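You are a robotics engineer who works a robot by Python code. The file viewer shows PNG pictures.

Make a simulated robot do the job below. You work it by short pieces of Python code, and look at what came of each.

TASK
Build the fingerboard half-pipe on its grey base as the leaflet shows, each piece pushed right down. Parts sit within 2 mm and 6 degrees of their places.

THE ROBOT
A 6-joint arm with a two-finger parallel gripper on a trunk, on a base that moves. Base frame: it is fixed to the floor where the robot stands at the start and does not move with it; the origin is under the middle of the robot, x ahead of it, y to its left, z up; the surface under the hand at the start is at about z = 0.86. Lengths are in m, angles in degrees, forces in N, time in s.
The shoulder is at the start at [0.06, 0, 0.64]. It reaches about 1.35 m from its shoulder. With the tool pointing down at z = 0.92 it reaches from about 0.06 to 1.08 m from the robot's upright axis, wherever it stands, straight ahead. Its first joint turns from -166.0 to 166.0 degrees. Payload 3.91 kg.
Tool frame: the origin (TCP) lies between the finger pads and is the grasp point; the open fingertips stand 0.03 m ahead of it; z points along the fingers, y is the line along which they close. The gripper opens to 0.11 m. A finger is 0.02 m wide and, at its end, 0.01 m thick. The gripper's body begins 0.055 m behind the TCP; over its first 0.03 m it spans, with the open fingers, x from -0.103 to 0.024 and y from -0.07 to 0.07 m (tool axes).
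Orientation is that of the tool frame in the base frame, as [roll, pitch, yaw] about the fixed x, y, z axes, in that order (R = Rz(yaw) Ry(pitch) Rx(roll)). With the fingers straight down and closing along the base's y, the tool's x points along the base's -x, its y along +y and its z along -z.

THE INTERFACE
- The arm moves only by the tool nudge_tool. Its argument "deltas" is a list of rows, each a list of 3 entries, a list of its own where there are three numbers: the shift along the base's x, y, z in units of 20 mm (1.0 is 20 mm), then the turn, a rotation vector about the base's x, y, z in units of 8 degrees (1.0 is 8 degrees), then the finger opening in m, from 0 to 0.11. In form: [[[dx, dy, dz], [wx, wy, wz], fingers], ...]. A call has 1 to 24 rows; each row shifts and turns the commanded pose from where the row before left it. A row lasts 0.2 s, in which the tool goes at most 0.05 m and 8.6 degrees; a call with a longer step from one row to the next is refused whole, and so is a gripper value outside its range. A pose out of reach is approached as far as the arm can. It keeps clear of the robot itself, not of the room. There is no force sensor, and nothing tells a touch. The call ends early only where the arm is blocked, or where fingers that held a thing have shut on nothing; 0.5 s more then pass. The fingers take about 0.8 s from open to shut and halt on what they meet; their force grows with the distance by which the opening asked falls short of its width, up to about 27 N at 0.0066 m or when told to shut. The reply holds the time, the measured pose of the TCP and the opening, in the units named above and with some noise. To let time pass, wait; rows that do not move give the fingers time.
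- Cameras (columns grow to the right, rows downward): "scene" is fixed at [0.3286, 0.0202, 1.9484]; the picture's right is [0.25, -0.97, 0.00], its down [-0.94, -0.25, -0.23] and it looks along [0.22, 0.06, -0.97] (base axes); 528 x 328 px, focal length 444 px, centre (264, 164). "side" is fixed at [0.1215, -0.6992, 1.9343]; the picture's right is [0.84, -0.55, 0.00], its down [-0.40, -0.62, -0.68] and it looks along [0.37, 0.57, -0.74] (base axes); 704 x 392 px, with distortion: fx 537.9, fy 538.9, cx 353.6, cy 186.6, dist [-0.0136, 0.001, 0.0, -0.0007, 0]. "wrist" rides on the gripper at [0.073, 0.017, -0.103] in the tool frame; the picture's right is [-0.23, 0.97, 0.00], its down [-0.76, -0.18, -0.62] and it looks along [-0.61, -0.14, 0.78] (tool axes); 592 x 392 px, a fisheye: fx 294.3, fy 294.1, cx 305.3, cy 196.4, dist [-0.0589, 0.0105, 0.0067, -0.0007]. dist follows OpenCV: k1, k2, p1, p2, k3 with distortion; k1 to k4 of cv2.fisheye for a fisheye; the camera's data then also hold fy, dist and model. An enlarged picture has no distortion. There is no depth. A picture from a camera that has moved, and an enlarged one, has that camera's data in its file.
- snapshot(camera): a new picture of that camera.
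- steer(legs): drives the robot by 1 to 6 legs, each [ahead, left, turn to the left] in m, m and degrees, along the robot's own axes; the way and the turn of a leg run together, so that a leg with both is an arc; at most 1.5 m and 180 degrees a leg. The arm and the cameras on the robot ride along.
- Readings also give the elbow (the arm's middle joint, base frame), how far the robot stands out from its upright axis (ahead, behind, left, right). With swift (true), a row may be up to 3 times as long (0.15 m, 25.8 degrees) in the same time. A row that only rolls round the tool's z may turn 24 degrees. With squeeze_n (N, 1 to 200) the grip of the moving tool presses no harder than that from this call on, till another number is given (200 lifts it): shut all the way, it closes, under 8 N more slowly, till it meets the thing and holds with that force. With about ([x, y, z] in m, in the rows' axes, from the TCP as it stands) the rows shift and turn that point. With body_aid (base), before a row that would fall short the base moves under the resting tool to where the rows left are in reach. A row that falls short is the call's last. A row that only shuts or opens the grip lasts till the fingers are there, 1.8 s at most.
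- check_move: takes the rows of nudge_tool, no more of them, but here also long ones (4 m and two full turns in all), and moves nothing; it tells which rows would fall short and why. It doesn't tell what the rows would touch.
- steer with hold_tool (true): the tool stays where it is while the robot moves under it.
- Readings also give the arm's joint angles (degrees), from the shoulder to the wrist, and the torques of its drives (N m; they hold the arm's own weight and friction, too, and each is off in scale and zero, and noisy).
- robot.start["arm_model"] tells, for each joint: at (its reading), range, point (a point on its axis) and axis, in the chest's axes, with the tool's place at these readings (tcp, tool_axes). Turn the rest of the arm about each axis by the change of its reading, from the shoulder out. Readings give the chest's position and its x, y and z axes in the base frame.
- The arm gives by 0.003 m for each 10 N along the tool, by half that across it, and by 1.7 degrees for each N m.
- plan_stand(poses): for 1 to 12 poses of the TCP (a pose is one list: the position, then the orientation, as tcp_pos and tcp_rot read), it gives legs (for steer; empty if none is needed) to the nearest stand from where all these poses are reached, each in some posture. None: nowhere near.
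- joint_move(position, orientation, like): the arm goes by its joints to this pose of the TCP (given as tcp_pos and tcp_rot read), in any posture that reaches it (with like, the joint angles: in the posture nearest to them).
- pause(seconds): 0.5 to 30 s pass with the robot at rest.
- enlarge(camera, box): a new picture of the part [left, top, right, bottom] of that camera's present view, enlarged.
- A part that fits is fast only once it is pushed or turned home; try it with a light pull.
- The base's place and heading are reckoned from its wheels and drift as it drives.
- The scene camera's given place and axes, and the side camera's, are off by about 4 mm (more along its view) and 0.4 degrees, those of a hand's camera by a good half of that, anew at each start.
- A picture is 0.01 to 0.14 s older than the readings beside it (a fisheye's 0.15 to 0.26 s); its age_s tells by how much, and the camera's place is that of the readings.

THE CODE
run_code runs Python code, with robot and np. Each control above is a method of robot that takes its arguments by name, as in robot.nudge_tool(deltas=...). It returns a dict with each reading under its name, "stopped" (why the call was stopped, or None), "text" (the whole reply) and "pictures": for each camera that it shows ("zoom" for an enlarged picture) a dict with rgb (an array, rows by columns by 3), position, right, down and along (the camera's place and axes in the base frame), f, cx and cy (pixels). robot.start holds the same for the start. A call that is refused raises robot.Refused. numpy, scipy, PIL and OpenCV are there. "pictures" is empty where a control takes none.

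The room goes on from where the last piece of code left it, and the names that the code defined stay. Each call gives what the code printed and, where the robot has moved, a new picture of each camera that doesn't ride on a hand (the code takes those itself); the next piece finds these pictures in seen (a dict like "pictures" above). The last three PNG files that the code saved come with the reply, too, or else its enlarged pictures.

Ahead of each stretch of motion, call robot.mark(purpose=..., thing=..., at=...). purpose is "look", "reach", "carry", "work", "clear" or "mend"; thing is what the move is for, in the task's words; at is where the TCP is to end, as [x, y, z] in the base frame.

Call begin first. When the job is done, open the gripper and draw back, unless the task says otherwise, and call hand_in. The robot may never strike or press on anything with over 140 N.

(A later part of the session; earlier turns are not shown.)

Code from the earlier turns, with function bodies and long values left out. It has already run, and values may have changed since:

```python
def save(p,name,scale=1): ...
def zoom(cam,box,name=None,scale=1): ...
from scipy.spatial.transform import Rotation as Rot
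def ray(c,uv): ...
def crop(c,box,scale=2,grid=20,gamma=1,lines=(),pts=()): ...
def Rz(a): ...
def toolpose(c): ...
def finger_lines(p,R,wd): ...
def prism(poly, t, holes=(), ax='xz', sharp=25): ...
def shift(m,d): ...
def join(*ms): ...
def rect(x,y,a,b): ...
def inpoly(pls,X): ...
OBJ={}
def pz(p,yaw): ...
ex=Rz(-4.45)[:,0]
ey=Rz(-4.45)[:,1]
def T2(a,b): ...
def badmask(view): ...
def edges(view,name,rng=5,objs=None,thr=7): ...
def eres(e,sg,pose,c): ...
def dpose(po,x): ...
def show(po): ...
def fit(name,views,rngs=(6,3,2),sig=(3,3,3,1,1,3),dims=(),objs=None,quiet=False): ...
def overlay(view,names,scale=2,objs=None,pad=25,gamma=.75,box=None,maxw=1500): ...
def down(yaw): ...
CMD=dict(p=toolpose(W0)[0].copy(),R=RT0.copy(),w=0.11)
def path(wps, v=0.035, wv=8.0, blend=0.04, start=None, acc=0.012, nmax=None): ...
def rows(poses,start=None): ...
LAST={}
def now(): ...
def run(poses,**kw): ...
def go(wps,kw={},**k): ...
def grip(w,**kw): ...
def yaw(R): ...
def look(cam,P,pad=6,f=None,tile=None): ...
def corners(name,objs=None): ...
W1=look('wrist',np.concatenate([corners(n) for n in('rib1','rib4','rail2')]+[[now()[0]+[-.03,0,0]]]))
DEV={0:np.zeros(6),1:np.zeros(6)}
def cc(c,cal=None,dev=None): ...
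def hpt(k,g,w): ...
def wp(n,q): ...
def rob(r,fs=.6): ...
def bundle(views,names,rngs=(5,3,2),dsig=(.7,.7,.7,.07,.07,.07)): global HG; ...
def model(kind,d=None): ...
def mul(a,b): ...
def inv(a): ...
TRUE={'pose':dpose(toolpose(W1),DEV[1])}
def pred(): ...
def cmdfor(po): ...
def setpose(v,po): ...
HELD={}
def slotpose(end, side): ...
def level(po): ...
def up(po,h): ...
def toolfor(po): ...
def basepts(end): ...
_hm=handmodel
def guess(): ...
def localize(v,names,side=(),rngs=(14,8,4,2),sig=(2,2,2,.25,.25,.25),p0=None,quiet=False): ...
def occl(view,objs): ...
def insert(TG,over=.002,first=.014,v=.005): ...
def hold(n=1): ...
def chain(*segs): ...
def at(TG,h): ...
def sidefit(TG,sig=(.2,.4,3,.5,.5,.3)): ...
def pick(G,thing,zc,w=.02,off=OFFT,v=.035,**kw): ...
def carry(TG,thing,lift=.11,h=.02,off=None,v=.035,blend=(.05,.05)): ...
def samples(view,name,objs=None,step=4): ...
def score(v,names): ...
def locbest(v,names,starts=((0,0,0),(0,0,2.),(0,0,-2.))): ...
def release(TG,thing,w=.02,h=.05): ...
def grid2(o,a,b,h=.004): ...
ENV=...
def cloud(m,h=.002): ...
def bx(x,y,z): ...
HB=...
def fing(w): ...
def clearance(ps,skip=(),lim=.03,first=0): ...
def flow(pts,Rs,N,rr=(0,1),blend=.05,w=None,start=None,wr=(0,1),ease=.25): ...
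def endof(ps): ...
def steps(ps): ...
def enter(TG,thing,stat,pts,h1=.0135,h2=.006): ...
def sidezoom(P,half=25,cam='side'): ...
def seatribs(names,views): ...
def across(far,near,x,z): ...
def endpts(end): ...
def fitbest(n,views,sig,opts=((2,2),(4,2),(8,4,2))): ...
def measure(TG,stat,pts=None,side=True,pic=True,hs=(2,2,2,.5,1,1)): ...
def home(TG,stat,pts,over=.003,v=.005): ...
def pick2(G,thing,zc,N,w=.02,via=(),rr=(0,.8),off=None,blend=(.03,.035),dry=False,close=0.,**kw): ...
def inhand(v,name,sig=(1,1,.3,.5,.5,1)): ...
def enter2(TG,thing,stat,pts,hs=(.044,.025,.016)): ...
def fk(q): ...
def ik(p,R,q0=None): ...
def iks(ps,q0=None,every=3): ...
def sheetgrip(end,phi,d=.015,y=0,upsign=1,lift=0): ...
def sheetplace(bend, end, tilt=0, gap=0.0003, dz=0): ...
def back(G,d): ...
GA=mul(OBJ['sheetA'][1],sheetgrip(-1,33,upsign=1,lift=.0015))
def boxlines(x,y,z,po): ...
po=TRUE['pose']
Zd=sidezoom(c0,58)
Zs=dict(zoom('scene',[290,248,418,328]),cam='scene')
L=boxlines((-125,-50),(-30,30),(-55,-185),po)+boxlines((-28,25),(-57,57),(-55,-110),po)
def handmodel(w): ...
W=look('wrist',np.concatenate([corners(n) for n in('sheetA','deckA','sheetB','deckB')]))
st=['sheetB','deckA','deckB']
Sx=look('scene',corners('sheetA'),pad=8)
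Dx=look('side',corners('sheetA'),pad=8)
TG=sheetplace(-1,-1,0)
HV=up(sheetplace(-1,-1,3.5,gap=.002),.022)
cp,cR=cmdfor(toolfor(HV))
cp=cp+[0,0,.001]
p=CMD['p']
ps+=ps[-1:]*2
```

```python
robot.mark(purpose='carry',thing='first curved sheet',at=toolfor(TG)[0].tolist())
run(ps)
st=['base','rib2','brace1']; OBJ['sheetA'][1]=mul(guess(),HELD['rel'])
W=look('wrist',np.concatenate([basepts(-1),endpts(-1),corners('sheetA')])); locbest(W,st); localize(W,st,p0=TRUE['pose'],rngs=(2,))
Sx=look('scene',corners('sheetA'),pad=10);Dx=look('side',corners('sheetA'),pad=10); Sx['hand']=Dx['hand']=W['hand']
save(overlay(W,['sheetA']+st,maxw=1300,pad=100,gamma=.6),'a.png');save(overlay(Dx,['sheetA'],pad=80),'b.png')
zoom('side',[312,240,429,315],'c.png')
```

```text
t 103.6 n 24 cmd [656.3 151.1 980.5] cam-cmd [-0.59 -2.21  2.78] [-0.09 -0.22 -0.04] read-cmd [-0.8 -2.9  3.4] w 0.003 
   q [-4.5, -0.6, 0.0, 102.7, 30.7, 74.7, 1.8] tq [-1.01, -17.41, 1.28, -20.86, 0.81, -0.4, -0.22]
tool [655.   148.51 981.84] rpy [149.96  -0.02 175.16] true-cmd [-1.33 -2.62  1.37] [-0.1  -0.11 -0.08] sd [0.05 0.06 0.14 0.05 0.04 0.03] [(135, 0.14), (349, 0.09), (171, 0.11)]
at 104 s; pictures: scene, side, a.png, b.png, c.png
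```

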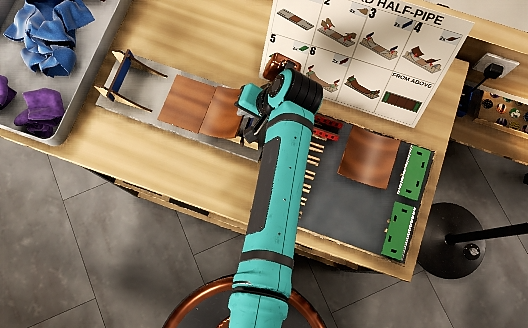

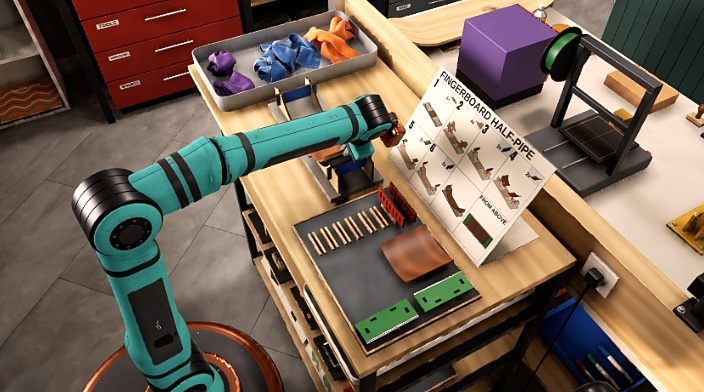

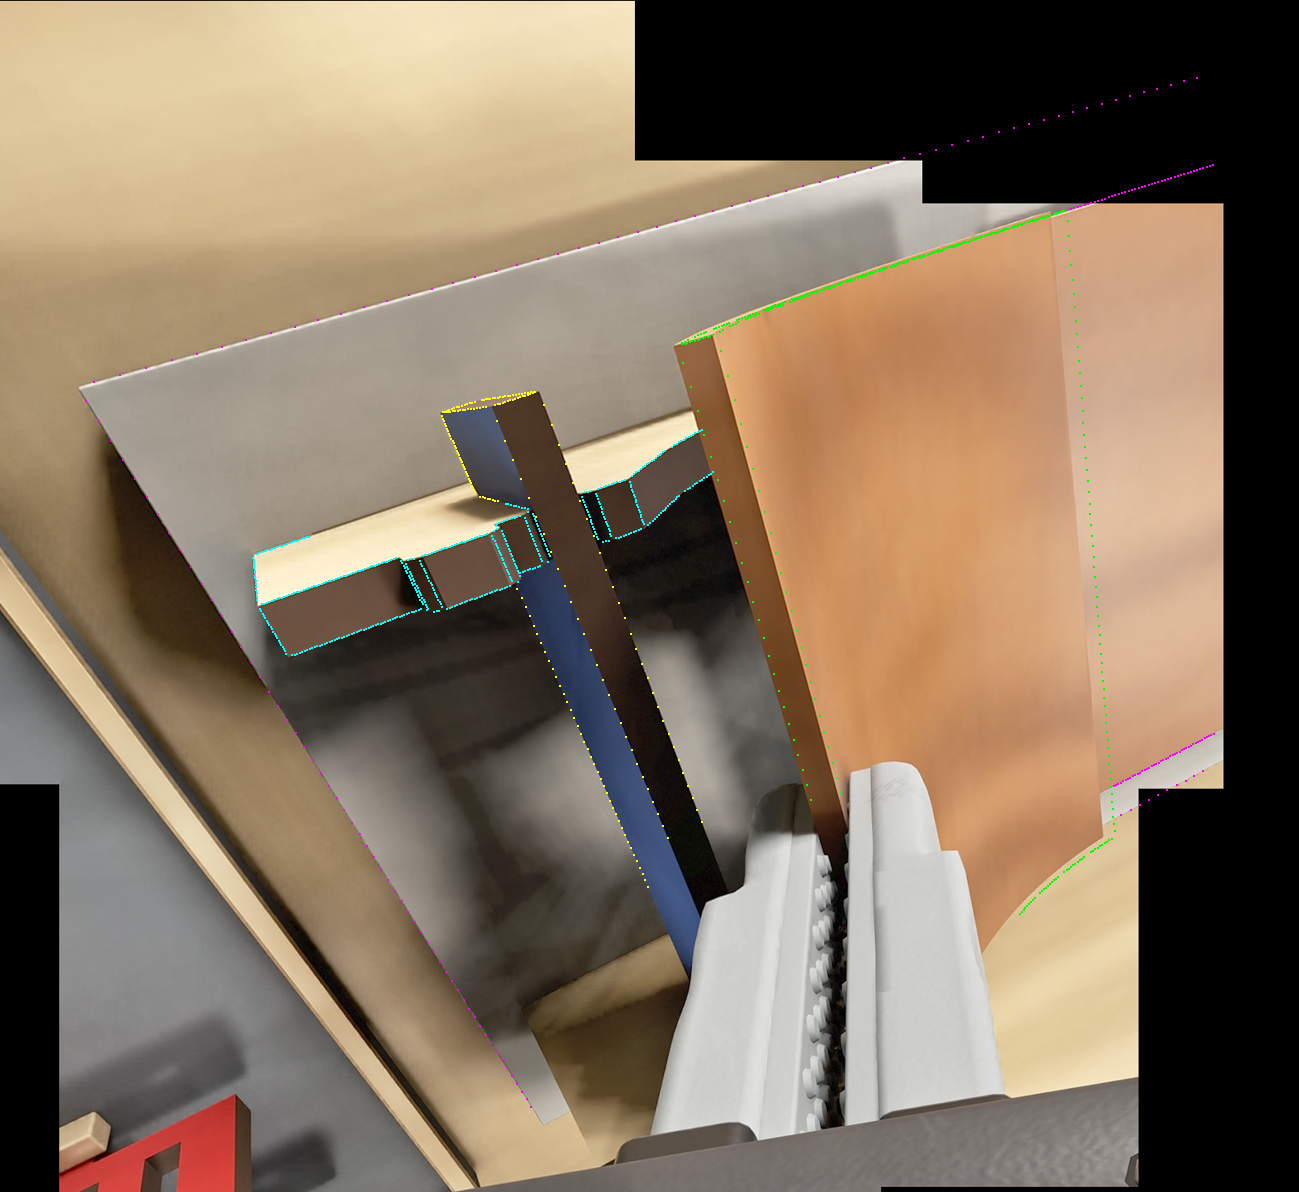

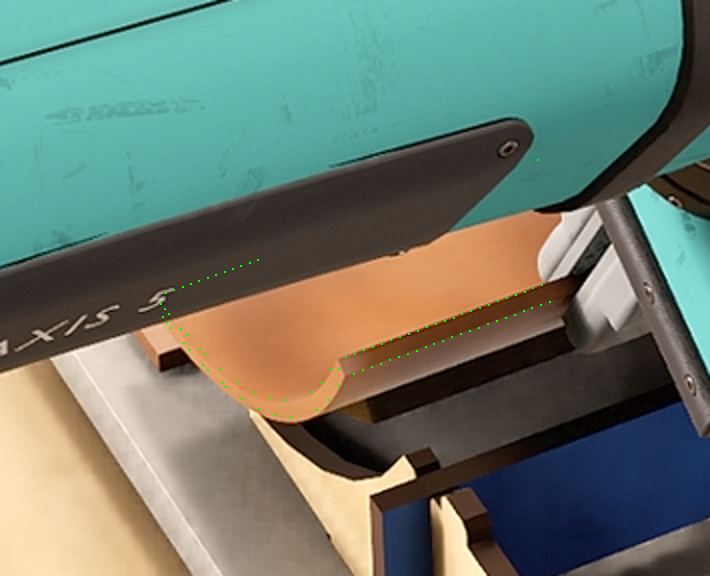

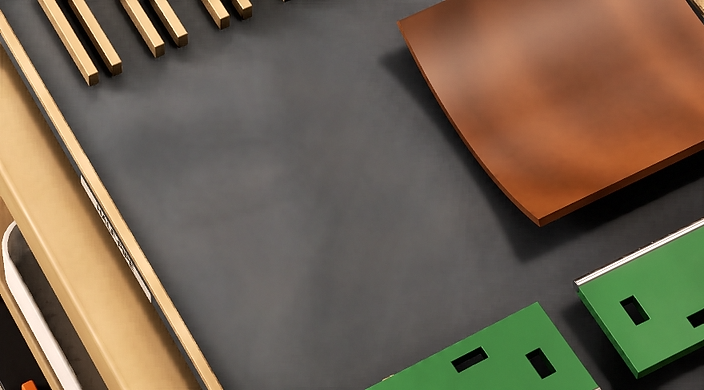

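```python
Sx['k']=1
fit('sheetA',[W,Sx],rngs=(14,8,4,2),sig=(2,3,3,3,1,1)); HELD['rel']=mul(inv(TRUE['pose']),OBJ['sheetA'][1]); print('in hand',show(HELD['rel']))
def sheetrel(n,bend,end=-1):
    po=mul(inv(OBJ['base'][1]),OBJ[n][1]); out=[]
    for e,nm in((-end,'low'),(end,'top')):
        for y in(-.065,.065): out.append('%s %s'%(nm,np.round(1000*(po[0]+po[1]@np.array([e*.06015,y,.1203*(1-np.cos(np.radians(30)))])),1)))
    print('; '.join(out))
sheetrel('sheetA',-1)
z=sidezoom(OBJ['sheetA'][1][0]+[-.035,-.02,0],20); z['hand']=W['hand']
po=OBJ['sheetA'][1]
def sp(a,r,y): return po[0]+po[1]@np.array([r*np.sin(np.radians(a)),y,120.3-r*np.cos(np.radians(a))])/1000
print(po[1][:,1])
L=[np.array([sp(a,r,y) for a in range(-30,1,2)]) for r in(124.3,) for y in (46.5,)]+[(np.array([sp(a,124.3,46.5),sp(a,131.3/np.cos(np.radians(a)),46.5),sp(a,131.3/np.cos(np.radians(a)),-46.5)]),(255,0,255)) for a in(-5,-10,-15,-20)]
save(np.vstack([crop(cc(z),[0,0,704,390],2,0,.5),crop(cc(z),[0,0,704,390],2,0,.5,lines=L)]),'a.png')
save(overlay(Sx,['sheetA'],pad=40),'b.png');save(overlay(W,['sheetA'],maxw=900),'c.png')
```

```text
sheetA [658.64 196.82 923.71] rpy [ 0.28 35.03 85.47] d [-0.6  -2.16  0.33 -1.48  0.33  0.15] sd [0.01 0.05 0.08 0.02 0.02 0.02] [(311, 0.12), (148, 0.05)]
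in hand [ 0.42 12.84 74.57] rpy [-179.4   -65.06   89.43]
low [-60.5 -64.   26.4]; low [-61.  66.  27.]; top [-159.   -64.6   95.5]; top [-159.5   65.4   96. ]
[-0.9966  0.0818  0.0041]
at 104 s; pictures: a.png, b.png, c.png
```

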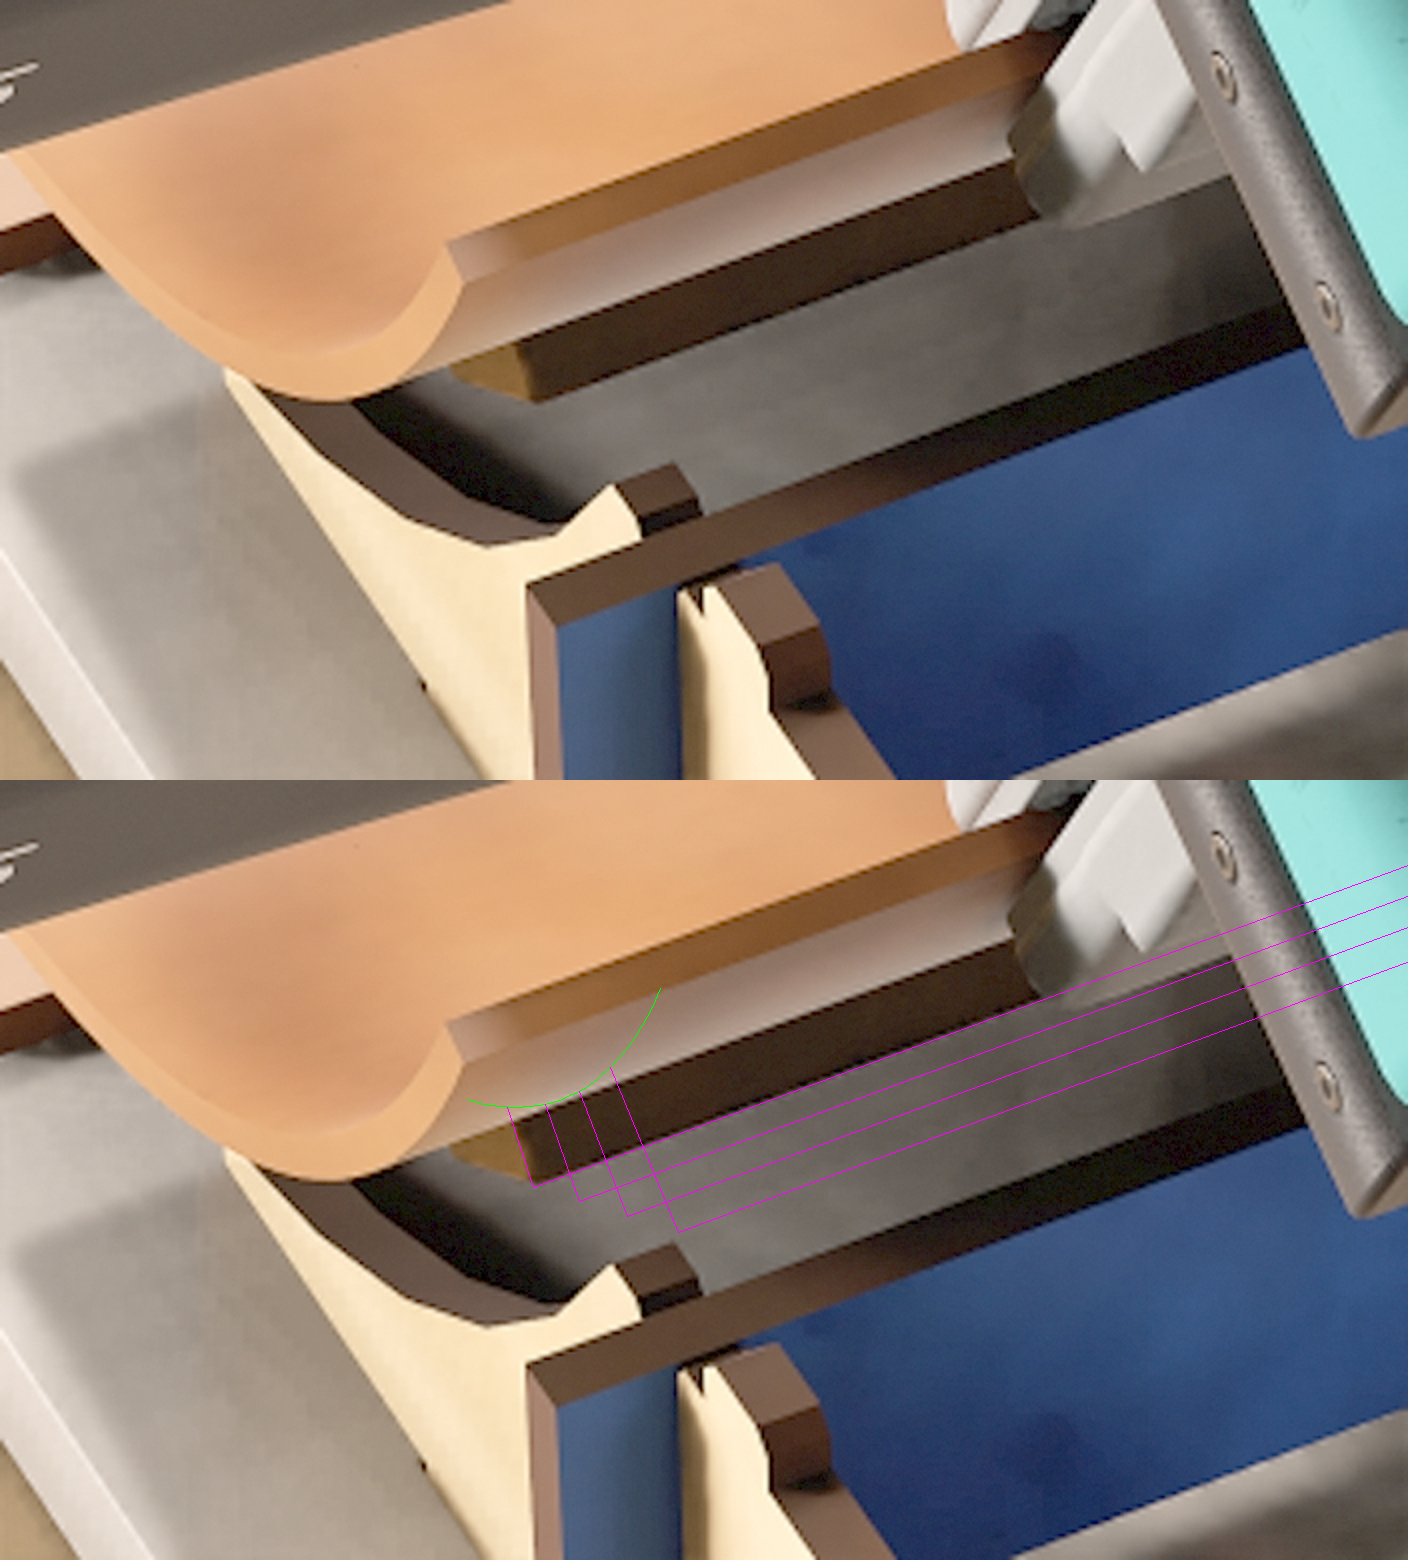

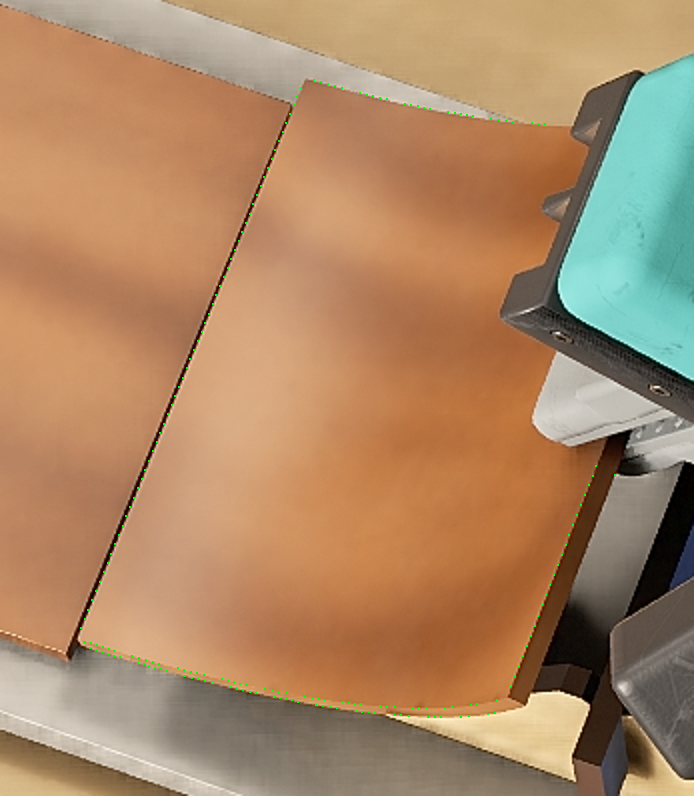

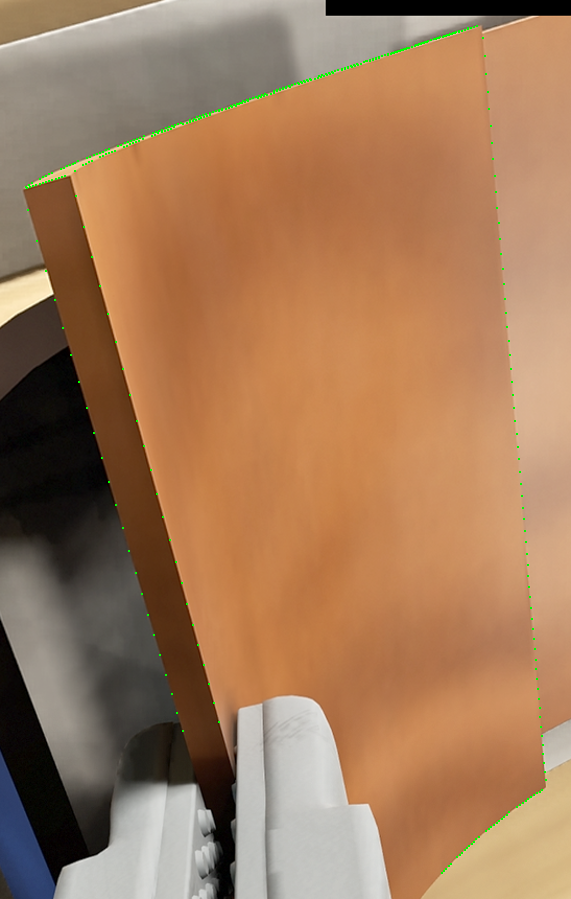

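```python
c=cc(W1); T1=dpose(toolpose(W1),DEV[1])
for nm,uv in (('step outer',(1792,969)),('step inner',(1748,971)),('tip outer',(1722,872)),('further',(1818,1075)),('root',(1878,1245))):
    o=T1[1].T@(c['position']-T1[0]); d=T1[1].T@ray(c,uv)
    print(nm,[np.round(1000*(o+d*(x-o[0])/d[0])-[0,10,0],1) for x in(.009,.011,.013)])
def bracecorner(brace,bend,tool):
    u=mul(inv(OBJ['base'][1]),OBJ[brace][1])[0]; q=mul(OBJ['base'][1],pz([u[0]-bend*.00305,0,u[2]],0))[0]
    return np.round(1000*tool[1].T@(q-tool[0]),1)
for t in(0,3,4,5,6,7,8): print(t,bracecorner('brace1',-1,toolfor(sheetplace(-1,-1,t,gap=.0006))))
```

```text
step outer [array([ 9. , 14.8,  2.4]), array([11. , 14.5, -1.1]), array([13. , 14.3, -4.6])]
step inner [array([ 9. , 10.3,  3.9]), array([11. , 10.2,  0.3]), array([13. , 10.1, -3.2])]
tip outer [array([ 9. ,  9.9, 29.7]), array([11. ,  9.8, 25.3]), array([13. ,  9.7, 20.8])]
further [array([  9. ,  14.3, -17.4]), array([ 11. ,  14.1, -20.3]), array([ 13. ,  13.9, -23.1])]
root [array([  9. ,  15.1, -40.4]), array([ 11. ,  14.9, -42.5]), array([ 13. ,  14.6, -44.5])]
0 [ 0.1 -8.1  9.5]
3 [  0.1 -14.   12.9]
4 [  0.1 -15.9  14. ]
5 [  0.1 -17.7  15.3]
6 [  0.1 -19.6  16.5]
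7 [  0.2 -21.4  17.8]
8 [  0.2 -23.2  19.1]
at 104 s; pictures: none, as the robot has not moved
```

```python
def lat(po,dy): return (po[0]+OBJ['base'][1][1][:,1]*dy,po[1])
def sheetmeasure(n,bend,st,pic=True):
    OBJ[n][1]=mul(guess(),HELD['rel'])
    W=look('wrist',np.concatenate([basepts(bend),endpts(bend),corners(n)])); locbest(W,st); localize(W,st,p0=TRUE['pose'],rngs=(2,))
    Sx=look('scene',corners(n),pad=10);Dx=look('side',corners(n),pad=10); Sx['hand']=Dx['hand']=W['hand']; LAST.update(W=W,S=Sx,D=[Dx])
    fitbest(n,[W,Sx],(1,2,2,2,1,1)); HELD['rel']=mul(inv(TRUE['pose']),OBJ[n][1]); print('in hand',show(HELD['rel'])); sheetrel(n,bend)
    print('brace corner',bracecorner('brace1' if bend<0 else 'brace2',bend,TRUE['pose']))
    ims=[overlay(W,[n]+st,maxw=700),overlay(Sx,[n],1.3,pad=40),overlay(Dx,[n],1.3,pad=50)]; h=max(len(q) for q in ims)
    save(np.hstack([np.pad(q,((0,h-len(q)),(0,0),(0,0))) for q in ims]),'a.png')
robot.mark(purpose='carry',thing='first curved sheet',at=toolfor(sheetplace(-1,-1,5))[0].tolist())
a=cmdfor(toolfor(lat(sheetplace(-1,-1,5,gap=.0025,dz=.008),-.0002)));b=cmdfor(toolfor(lat(sheetplace(-1,-1,5,gap=.002,dz=.0005),-.0002)))
run(chain(([(*a,0.),(*b,0.)],dict(v=.005,acc=.004,blend=.002)),3))
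sheetmeasure('sheetA',-1,st)
```

```text
t 105.3 n 8 cmd [657.1 155.  960.5] cam-cmd [-0.02 -2.47  2.27] [-0.2   0.09  0.12] read-cmd [ 0.3 -3.2  4.2] w 0.003 
   q [-4.8, -0.1, 0.0, 104.2, 31.0, 72.8, 1.0] tq [-1.35, -17.88, 1.22, -20.62, 0.69, -0.47, -0.27]
tool [656.98 152.07 962.24] rpy [149.94  -0.02 175.17] true-cmd [-0.17 -2.97  1.73] [-0.09  0.12  0.15] sd [0.03 0.04 0.1  0.03 0.03 0.03] [(170, 0.2), (368, 0.14), (172, 0.11)]
in hand [ 0.42 12.85 74.7 ] rpy [-179.38  -65.05   89.41]
low [-56.7 -65.6   6.8]; low [-57.2  64.4   7.3]; top [-155.2  -66.3   75.8]; top [-155.8   63.7   76.3]
brace corner [  1.5 -16.7  16.8]
at 105 s; pictures: scene, side, a.png
```

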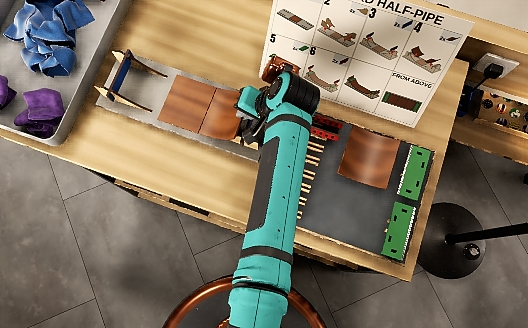

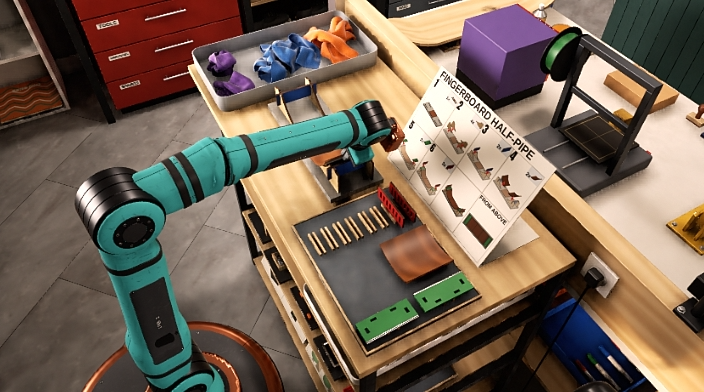

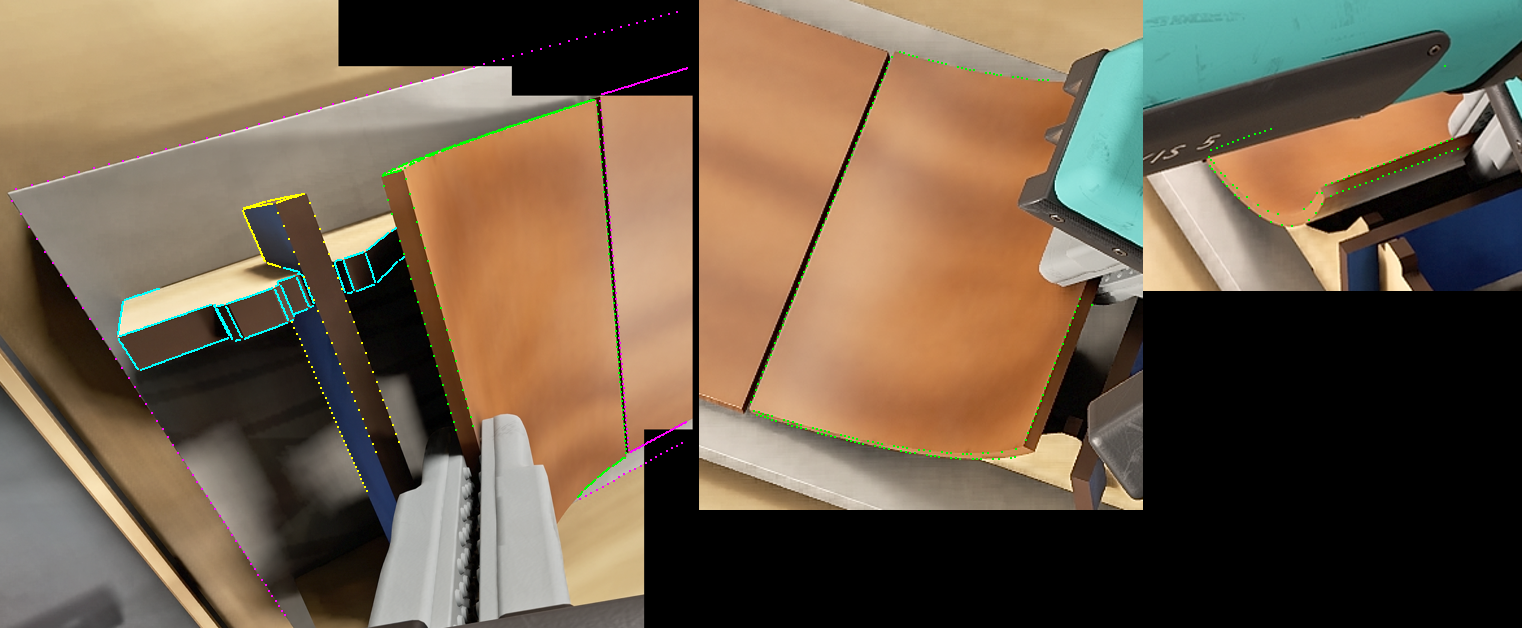

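```python
b=cmdfor(toolfor(lat(sheetplace(-1,-1,5,gap=.0002,dz=-.001),-.0002)))
run(chain(([(*b,0.)],dict(v=.0015,acc=.0015)),3))
sheetmeasure('sheetA',-1,st)
```

```text
t 106.4 n 5 cmd [656.1 157.1 958.8] cam-cmd [-0.9  -3.26  3.39] [ 0.05 -0.1  -0.  ] read-cmd [ 0.6 -3.   2.7] w 0.003 
   q [-5.0, -0.3, 0.0, 104.6, 31.3, 72.1, 1.1] tq [-1.75, -17.52, 1.62, -21.33, 0.99, -0.31, -0.22]
tool [656.06 154.27 960.78] rpy [149.94   0.37 174.75] true-cmd [-0.07 -2.86  2.  ] [-0.09 -0.05 -0.03] sd [0.03 0.04 0.09 0.03 0.03 0.03] [(167, 0.23), (412, 0.1), (169, 0.15)]
in hand [ 0.46 12.77 74.55] rpy [-179.36  -65.11   89.34]
low [-55.2 -65.8   5.8]; low [-54.8  64.2   5.4]; top [-153.6  -65.3   74.9]; top [-153.3   64.7   74.5]
brace corner [  0.5 -17.8  14.5]
at 106 s; pictures: scene, side, a.png
```

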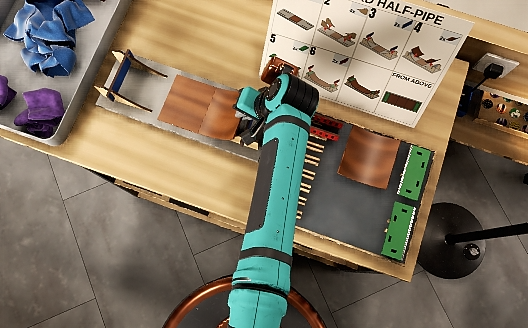

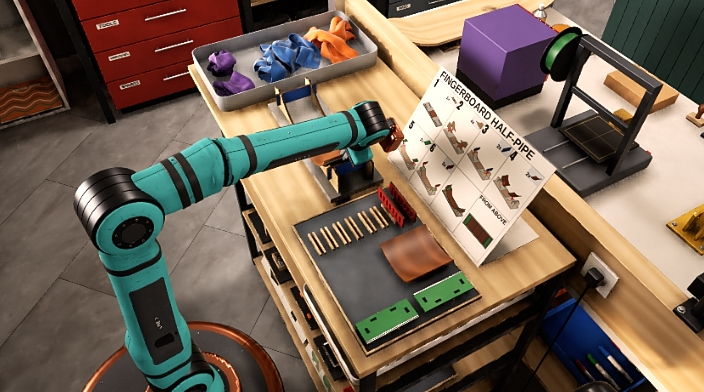

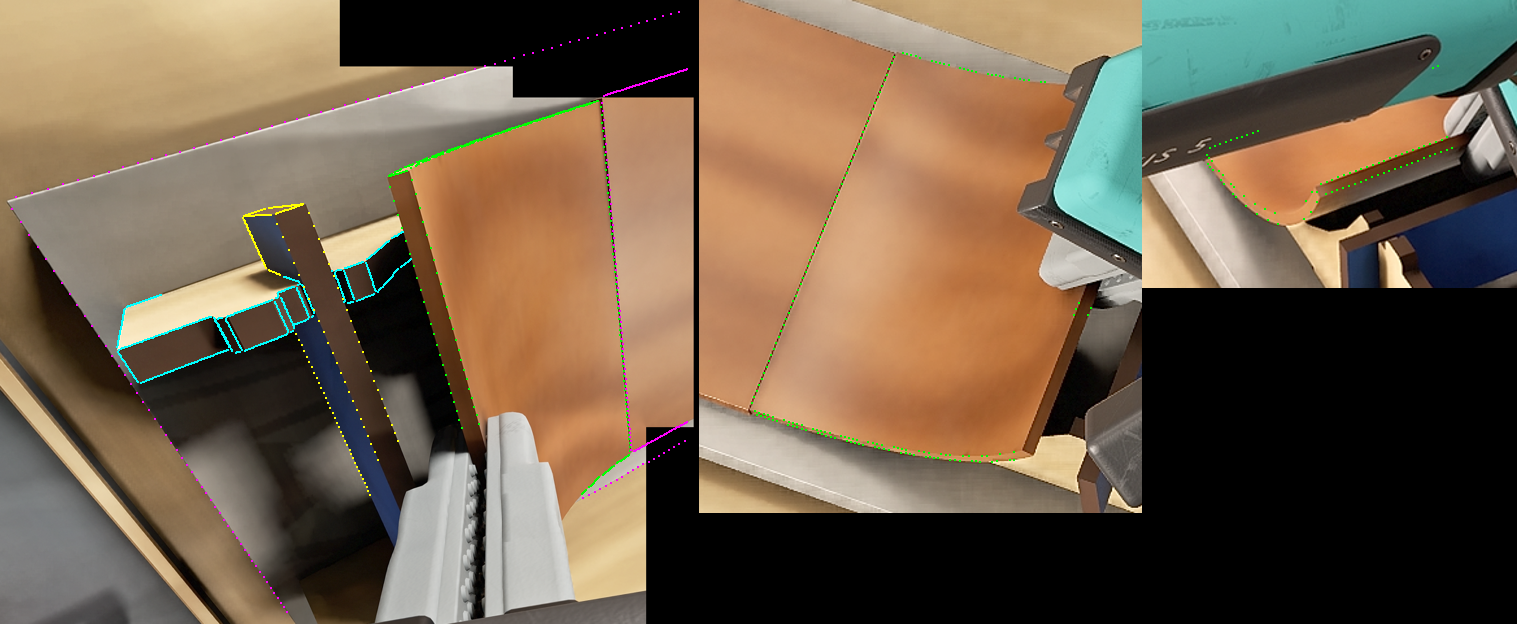

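```python
def letsheet(thing):
    T=TRUE['pose']; z=T[1][:,2]; y=T[1][:,1]; p=CMD['p']
    robot.mark(purpose='clear',thing=thing,at=(T[0]-z*.04).tolist())
    run(chain(.011,([(p-z*.021-y*.001,None,None)],dict(v=.005,acc=.003)),([(p-z*.04,None,None)],dict(v=.01,acc=.01)),2))
letsheet('first curved sheet')
HELD.clear(); OBJ['sheetA'][1]=sheetplace(-1,-1,0,dz=-.0004)
def checksheet(n,bend,st):
    W=look('wrist',np.concatenate([basepts(bend),endpts(bend),corners(n)])); locbest(W,st); localize(W,st,p0=TRUE['pose'],rngs=(2,))
    Sx=look('scene',corners(n),pad=10);Dx=look('side',corners(n),pad=10); Sx['hand']=Dx['hand']=W['hand']; LAST.update(W=W,S=Sx,D=[Dx])
    fitbest(n,[W,Sx],(1,2,2,2,1,1)); sheetrel(n,bend); print(show(mul(inv(sheetplace(bend,-1,0)),OBJ[n][1])))
    ims=[overlay(W,[n]+st,maxw=700),overlay(Sx,[n],1.3,pad=40),overlay(Dx,[n],1.3,pad=50)]; h=max(len(q) for q in ims)
    save(np.hstack([np.pad(q,((0,h-len(q)),(0,0),(0,0))) for q in ims]),'a.png')
checksheet('sheetA',-1,st)
save(crop(sidezoom(OBJ['sheetA'][1][0]+[-.025,-.02,0],28),[0,0,704,390],2,0,.6),'b.png')
```

```text
t 109.0 n 11 cmd [654.1 137.2 993.4] cam-cmd [ 0.2  -2.74  2.57] [ 0.09 -0.01  0.02] read-cmd [ 0.1 -4.3  3.9] w 0.0111 
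   q [-3.1, -1.1, 0.0, 102.0, 30.9, 76.1, 1.3] tq [-1.21, -16.32, 1.5, -21.24, 0.65, -0.38, -0.3]
tool [653.27 134.24 994.01] rpy [149.66   0.21 174.81] true-cmd [-0.8  -2.95  0.61] [0.2  0.09 0.03] sd [0.06 0.07 0.14 0.04 0.04 0.04] [(186, 0.32), (272, 0.1), (172, 0.14)]
low [-54.9 -65.4   5.9]; low [-55.   64.6   6.3]; top [-159.4  -65.7   65.5]; top [-159.5   64.3   65.9]
[ 0.28 -0.5  -0.43] rpy [ 0.12 -0.32  0.13]
at 109 s; pictures: scene, side, a.png, b.png
```

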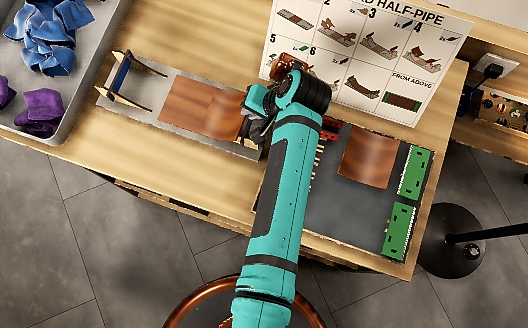

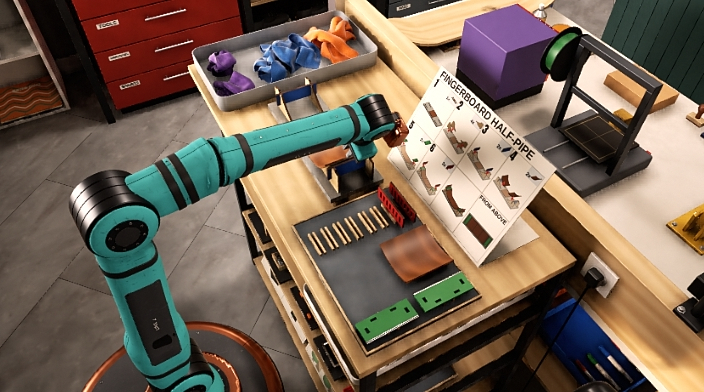

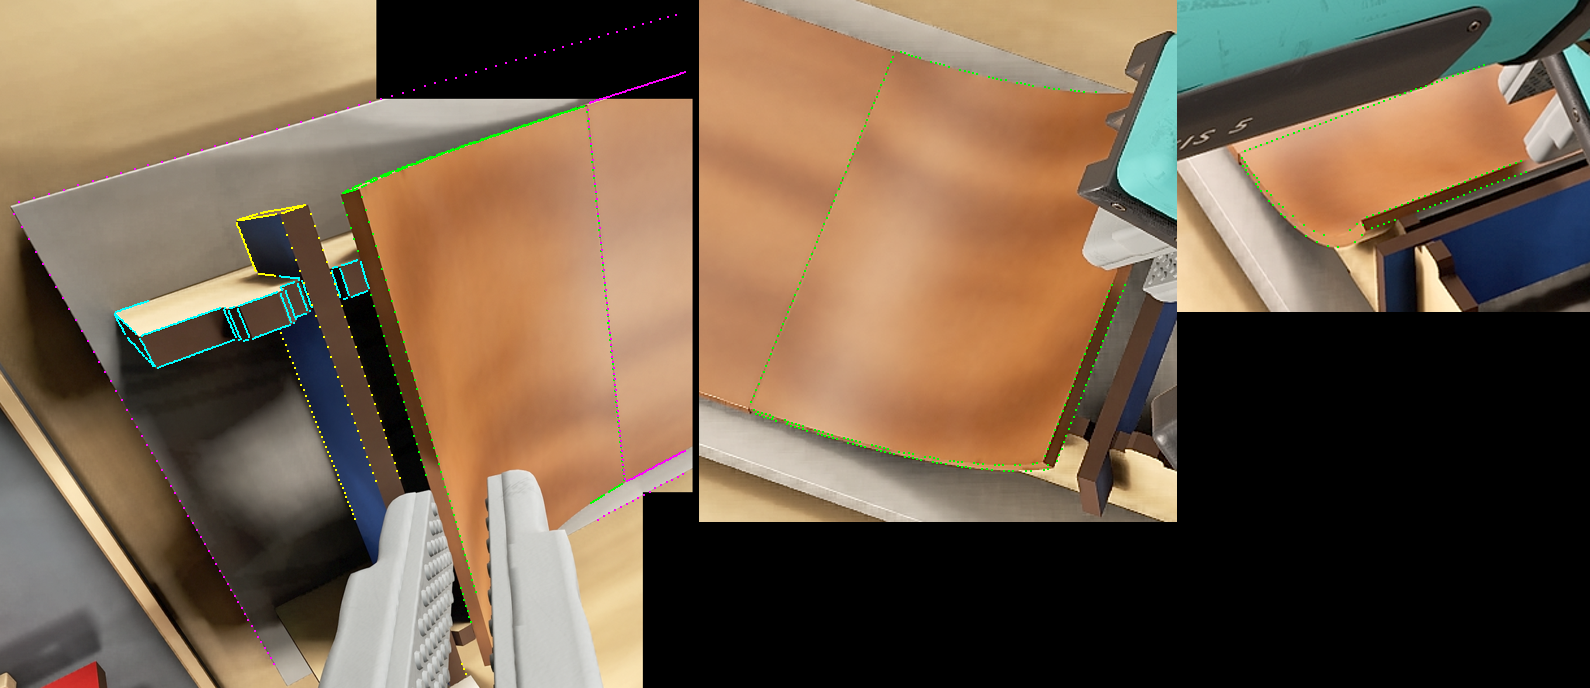

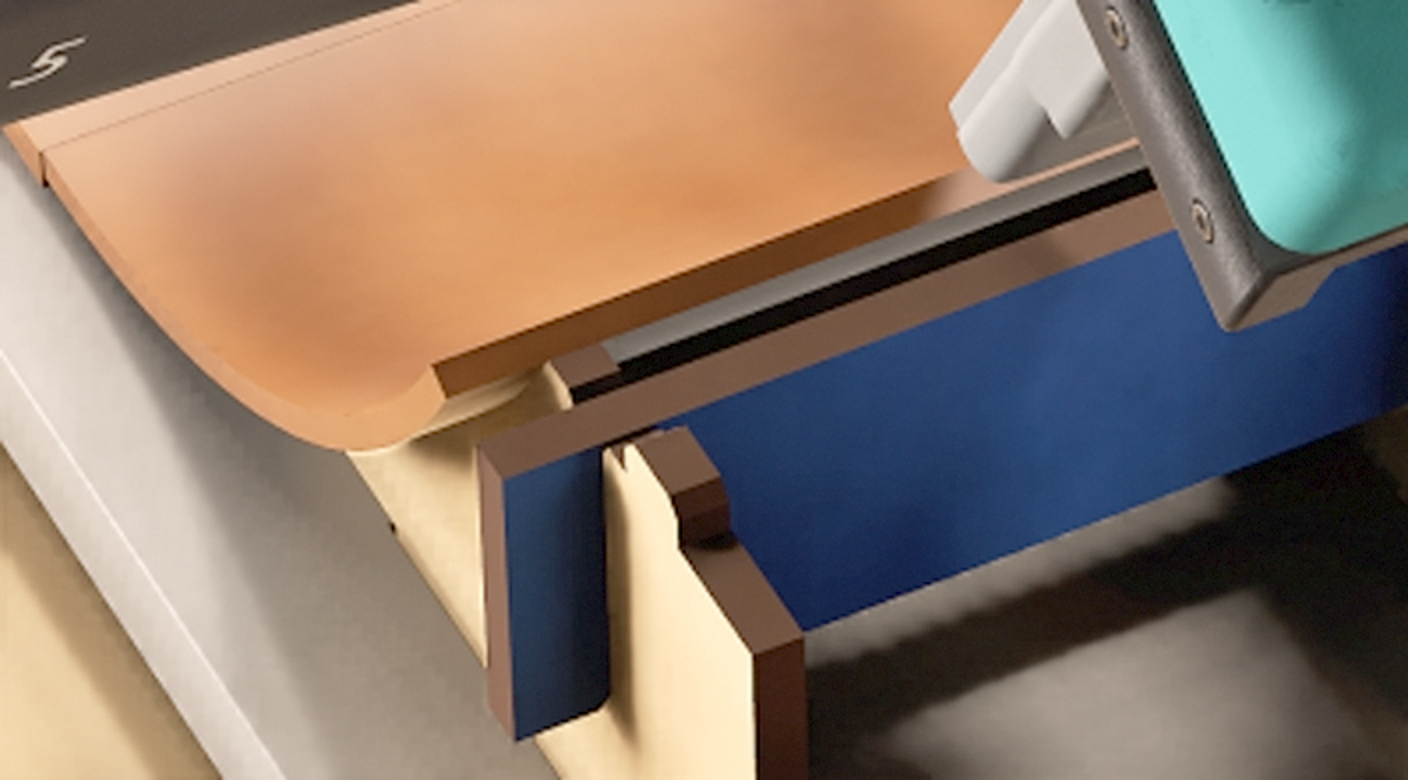

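```python
hx=np.concatenate([grid2(np.array([x,y,.876])-ey*.036-ex*.009,ex*.018,ey*.072) for x,y in [(0.4712+.0339*i,0.002-.0027*i) for i in range(8)]]); ENV['holders']=hx
GB=mul(OBJ['sheetB'][1],sheetgrip(-1,36,y=-.026,upsign=1,lift=.0015))
pre,cR=cmdfor(back(GB,.032)); pre=pre+[.0005,0,-.0005]; p=CMD['p']
def tilted(yw,t): return Rz(-4.7)@Rot.from_euler('x',t,degrees=True).as_matrix()@down(yw+4.7)
print(np.round(tilted(175,30)-CMD['R'],2).ravel(),np.round(tilted(355.5,-54)-cR,2).ravel())
Rs=[tilted(175+180.5*u,30-84*u) for u in np.linspace(0,1,9)[1:-1]]+[cR]
ps=flow([p+[-.015,-.05,.035],np.array([pre[0],pre[1]+.015,1.02]),pre],Rs,22,rr=(0,.88),blend=[.04,.06],w=.014); ps+=ps[-1:]*2
print(steps(ps)); clearance(ps+[(*cmdfor(GB),.014)],lim=.035); iks(ps,every=3); print(robot.check_move(deltas=rows(ps))['text'])
```

```text
[-0.    0.   -0.01 -0.    0.   -0.    0.01 -0.   -0.  ] [-0.  0. -0. -0. -0.  0. -0. -0. -0.]
max step 15 mm 10.3 deg
   ('fingers', 'brace1') [(0, 24), (1, 30)]
   ('fingers', 'sheetA') [(0, 30), (1, 34)]
   ('fingers', 'rail1') [(16, 34), (17, 29), (18, 28), (19, 27), (20, 27), (21, 27), (22, 27), (23, 27), (24, 27)]
   ('body', 'rail1') [(18, 21), (19, 17), (20, 16), (21, 16), (22, 16), (23, 16), (24, 16)]
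   ('fingers', 'sheetB') [(18, 29), (19, 23), (20, 19), (21, 17), (22, 17), (23, 17), (24, 2)]
   ('fingers', 'tray') [(19, 32), (20, 26), (21, 23), (22, 23), (23, 23), (24, 5)]
   ('fingers', 'holders') [(19, 31), (20, 25), (21, 22), (22, 22), (23, 22), (24, 20)]
   ('wrist', 'rib1') [(20, 30), (21, 27), (22, 27), (23, 27), (24, 27)]
   ('wrist', 'rib2') [(20, 30), (21, 27), (22, 27), (23, 27), (24, 28)]
   ('fingers', 'table') [(20, 32), (21, 29), (22, 29), (23, 29), (24, 11)]
   ('body', 'holders') [(21, 32), (22, 32), (23, 32), (24, 14)]
   ('box', 'holders') [(21, 34), (22, 34), (23, 34), (24, 16)]
   ('body', 'tray') [(24, 24)]
   ('body', 'table') [(24, 30)]
   ('box', 'tray') [(24, 25)]
   ('box', 'table') [(24, 32)]
   ('wrist', 'rail1') [(24, 21)]
0 [ -5.  -0. 101.  26.  77.  -5.] elbow [0.1  0.   1.23] wrist [0.65 0.05 1.18]
3 [ -7.  -0.  98.  13.  81. -27.] elbow [0.1  0.   1.23] wrist [0.64 0.07 1.21]
6 [ -7.  -1.  96.  -0.  85. -53.] elbow [0.1  0.   1.23] wrist [0.64 0.07 1.23]
9 [ -7.  -1.  97. -13.  87. -80.] elbow [0.1  0.   1.23] wrist [0.64 0.07 1.22]
12 [  -7.   -1.   99.  -26.   88. -106.] elbow [0.1  0.   1.23] wrist [0.64 0.07 1.2 ]
15 [  -8.    0.  104.  -38.   87. -130.] elbow [0.11 0.01 1.23] wrist [0.64 0.08 1.14]
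18 [ -11.    3.  110.  -50.   88. -150.] elbow [0.13 0.01 1.23] wrist [0.65 0.11 1.06]
21 [ -11.    3.  112.  -52.   87. -151.] elbow [0.14 0.01 1.23] wrist [0.65 0.11 1.04]
23 [ -11.    3.  112.  -52.   87. -151.] elbow [0.14 0.01 1.23] wrist [0.65 0.11 1.04]
every row is in reach
at 109 s; pictures: scene, side
```

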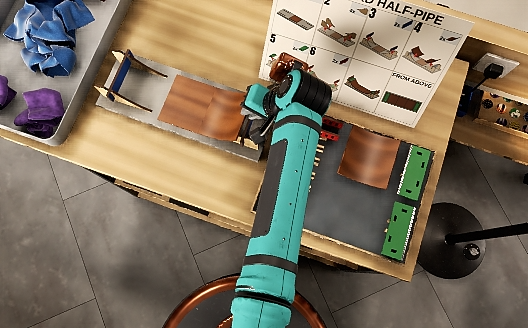

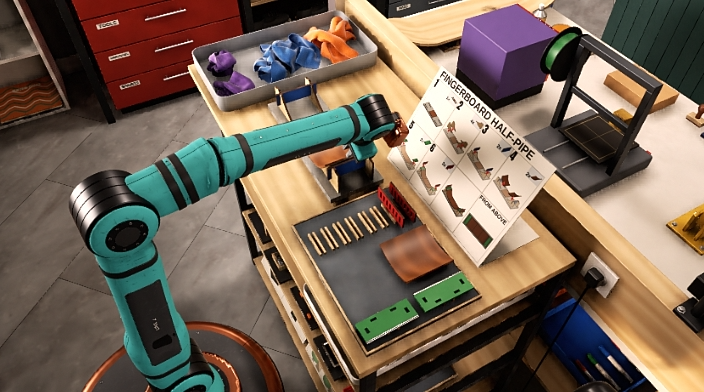

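```python
robot.mark(purpose='reach',thing='second curved sheet',at=GB[0].tolist())
run(ps,swift=True)
W=look('wrist',np.concatenate([corners(n) for n in('sheetB','deckA','deckB','rail1')]))
st=['sheetB','rail1','deckB']; locbest(W,st); localize(W,st,p0=TRUE['pose'],rngs=(2,))
print('rel to grasp',show(mul(inv(GB),TRUE['pose'])))
save(overlay(W,st,maxw=1200,pad=150,gamma=.6),'a.png'); WB=W
FL=finger_lines(*TRUE['pose'],LAST['r']['width'])
z=sidezoom(GB[0]+[0,0,.02],58); save(crop(cc(z),[0,0,704,390],2,0,.7,lines=FL),'b.png')
```

```text
t 113.9 n 24 cmd [632.3 -56.7 920.4] cam-cmd [-0.48 -3.26  1.79] [-0.   -0.16  0.22] read-cmd [-0.9 -3.6  2.2] w 0.0139 
   q [-10.3, 2.7, 0.0, 111.8, -51.8, 86.7, -151.7] tq [-1.43, -18.15, 1.49, -18.47, -1.53, 0.24, -0.34]
tool [631.91 -59.23 920.77] rpy [125.93   0.15  -4.42] true-cmd [-0.41 -2.58  0.4 ] [0.12 0.04 0.15] sd [0.02 0.02 0.06 0.02 0.03 0.02] [(178, 0.29), (890, 0.08), (220, 0.35)]
rel to grasp [  0.86  -0.83 -31.94] rpy [-0.08  0.13 -0.02]
at 114 s; pictures: scene, side, a.png, b.png
```

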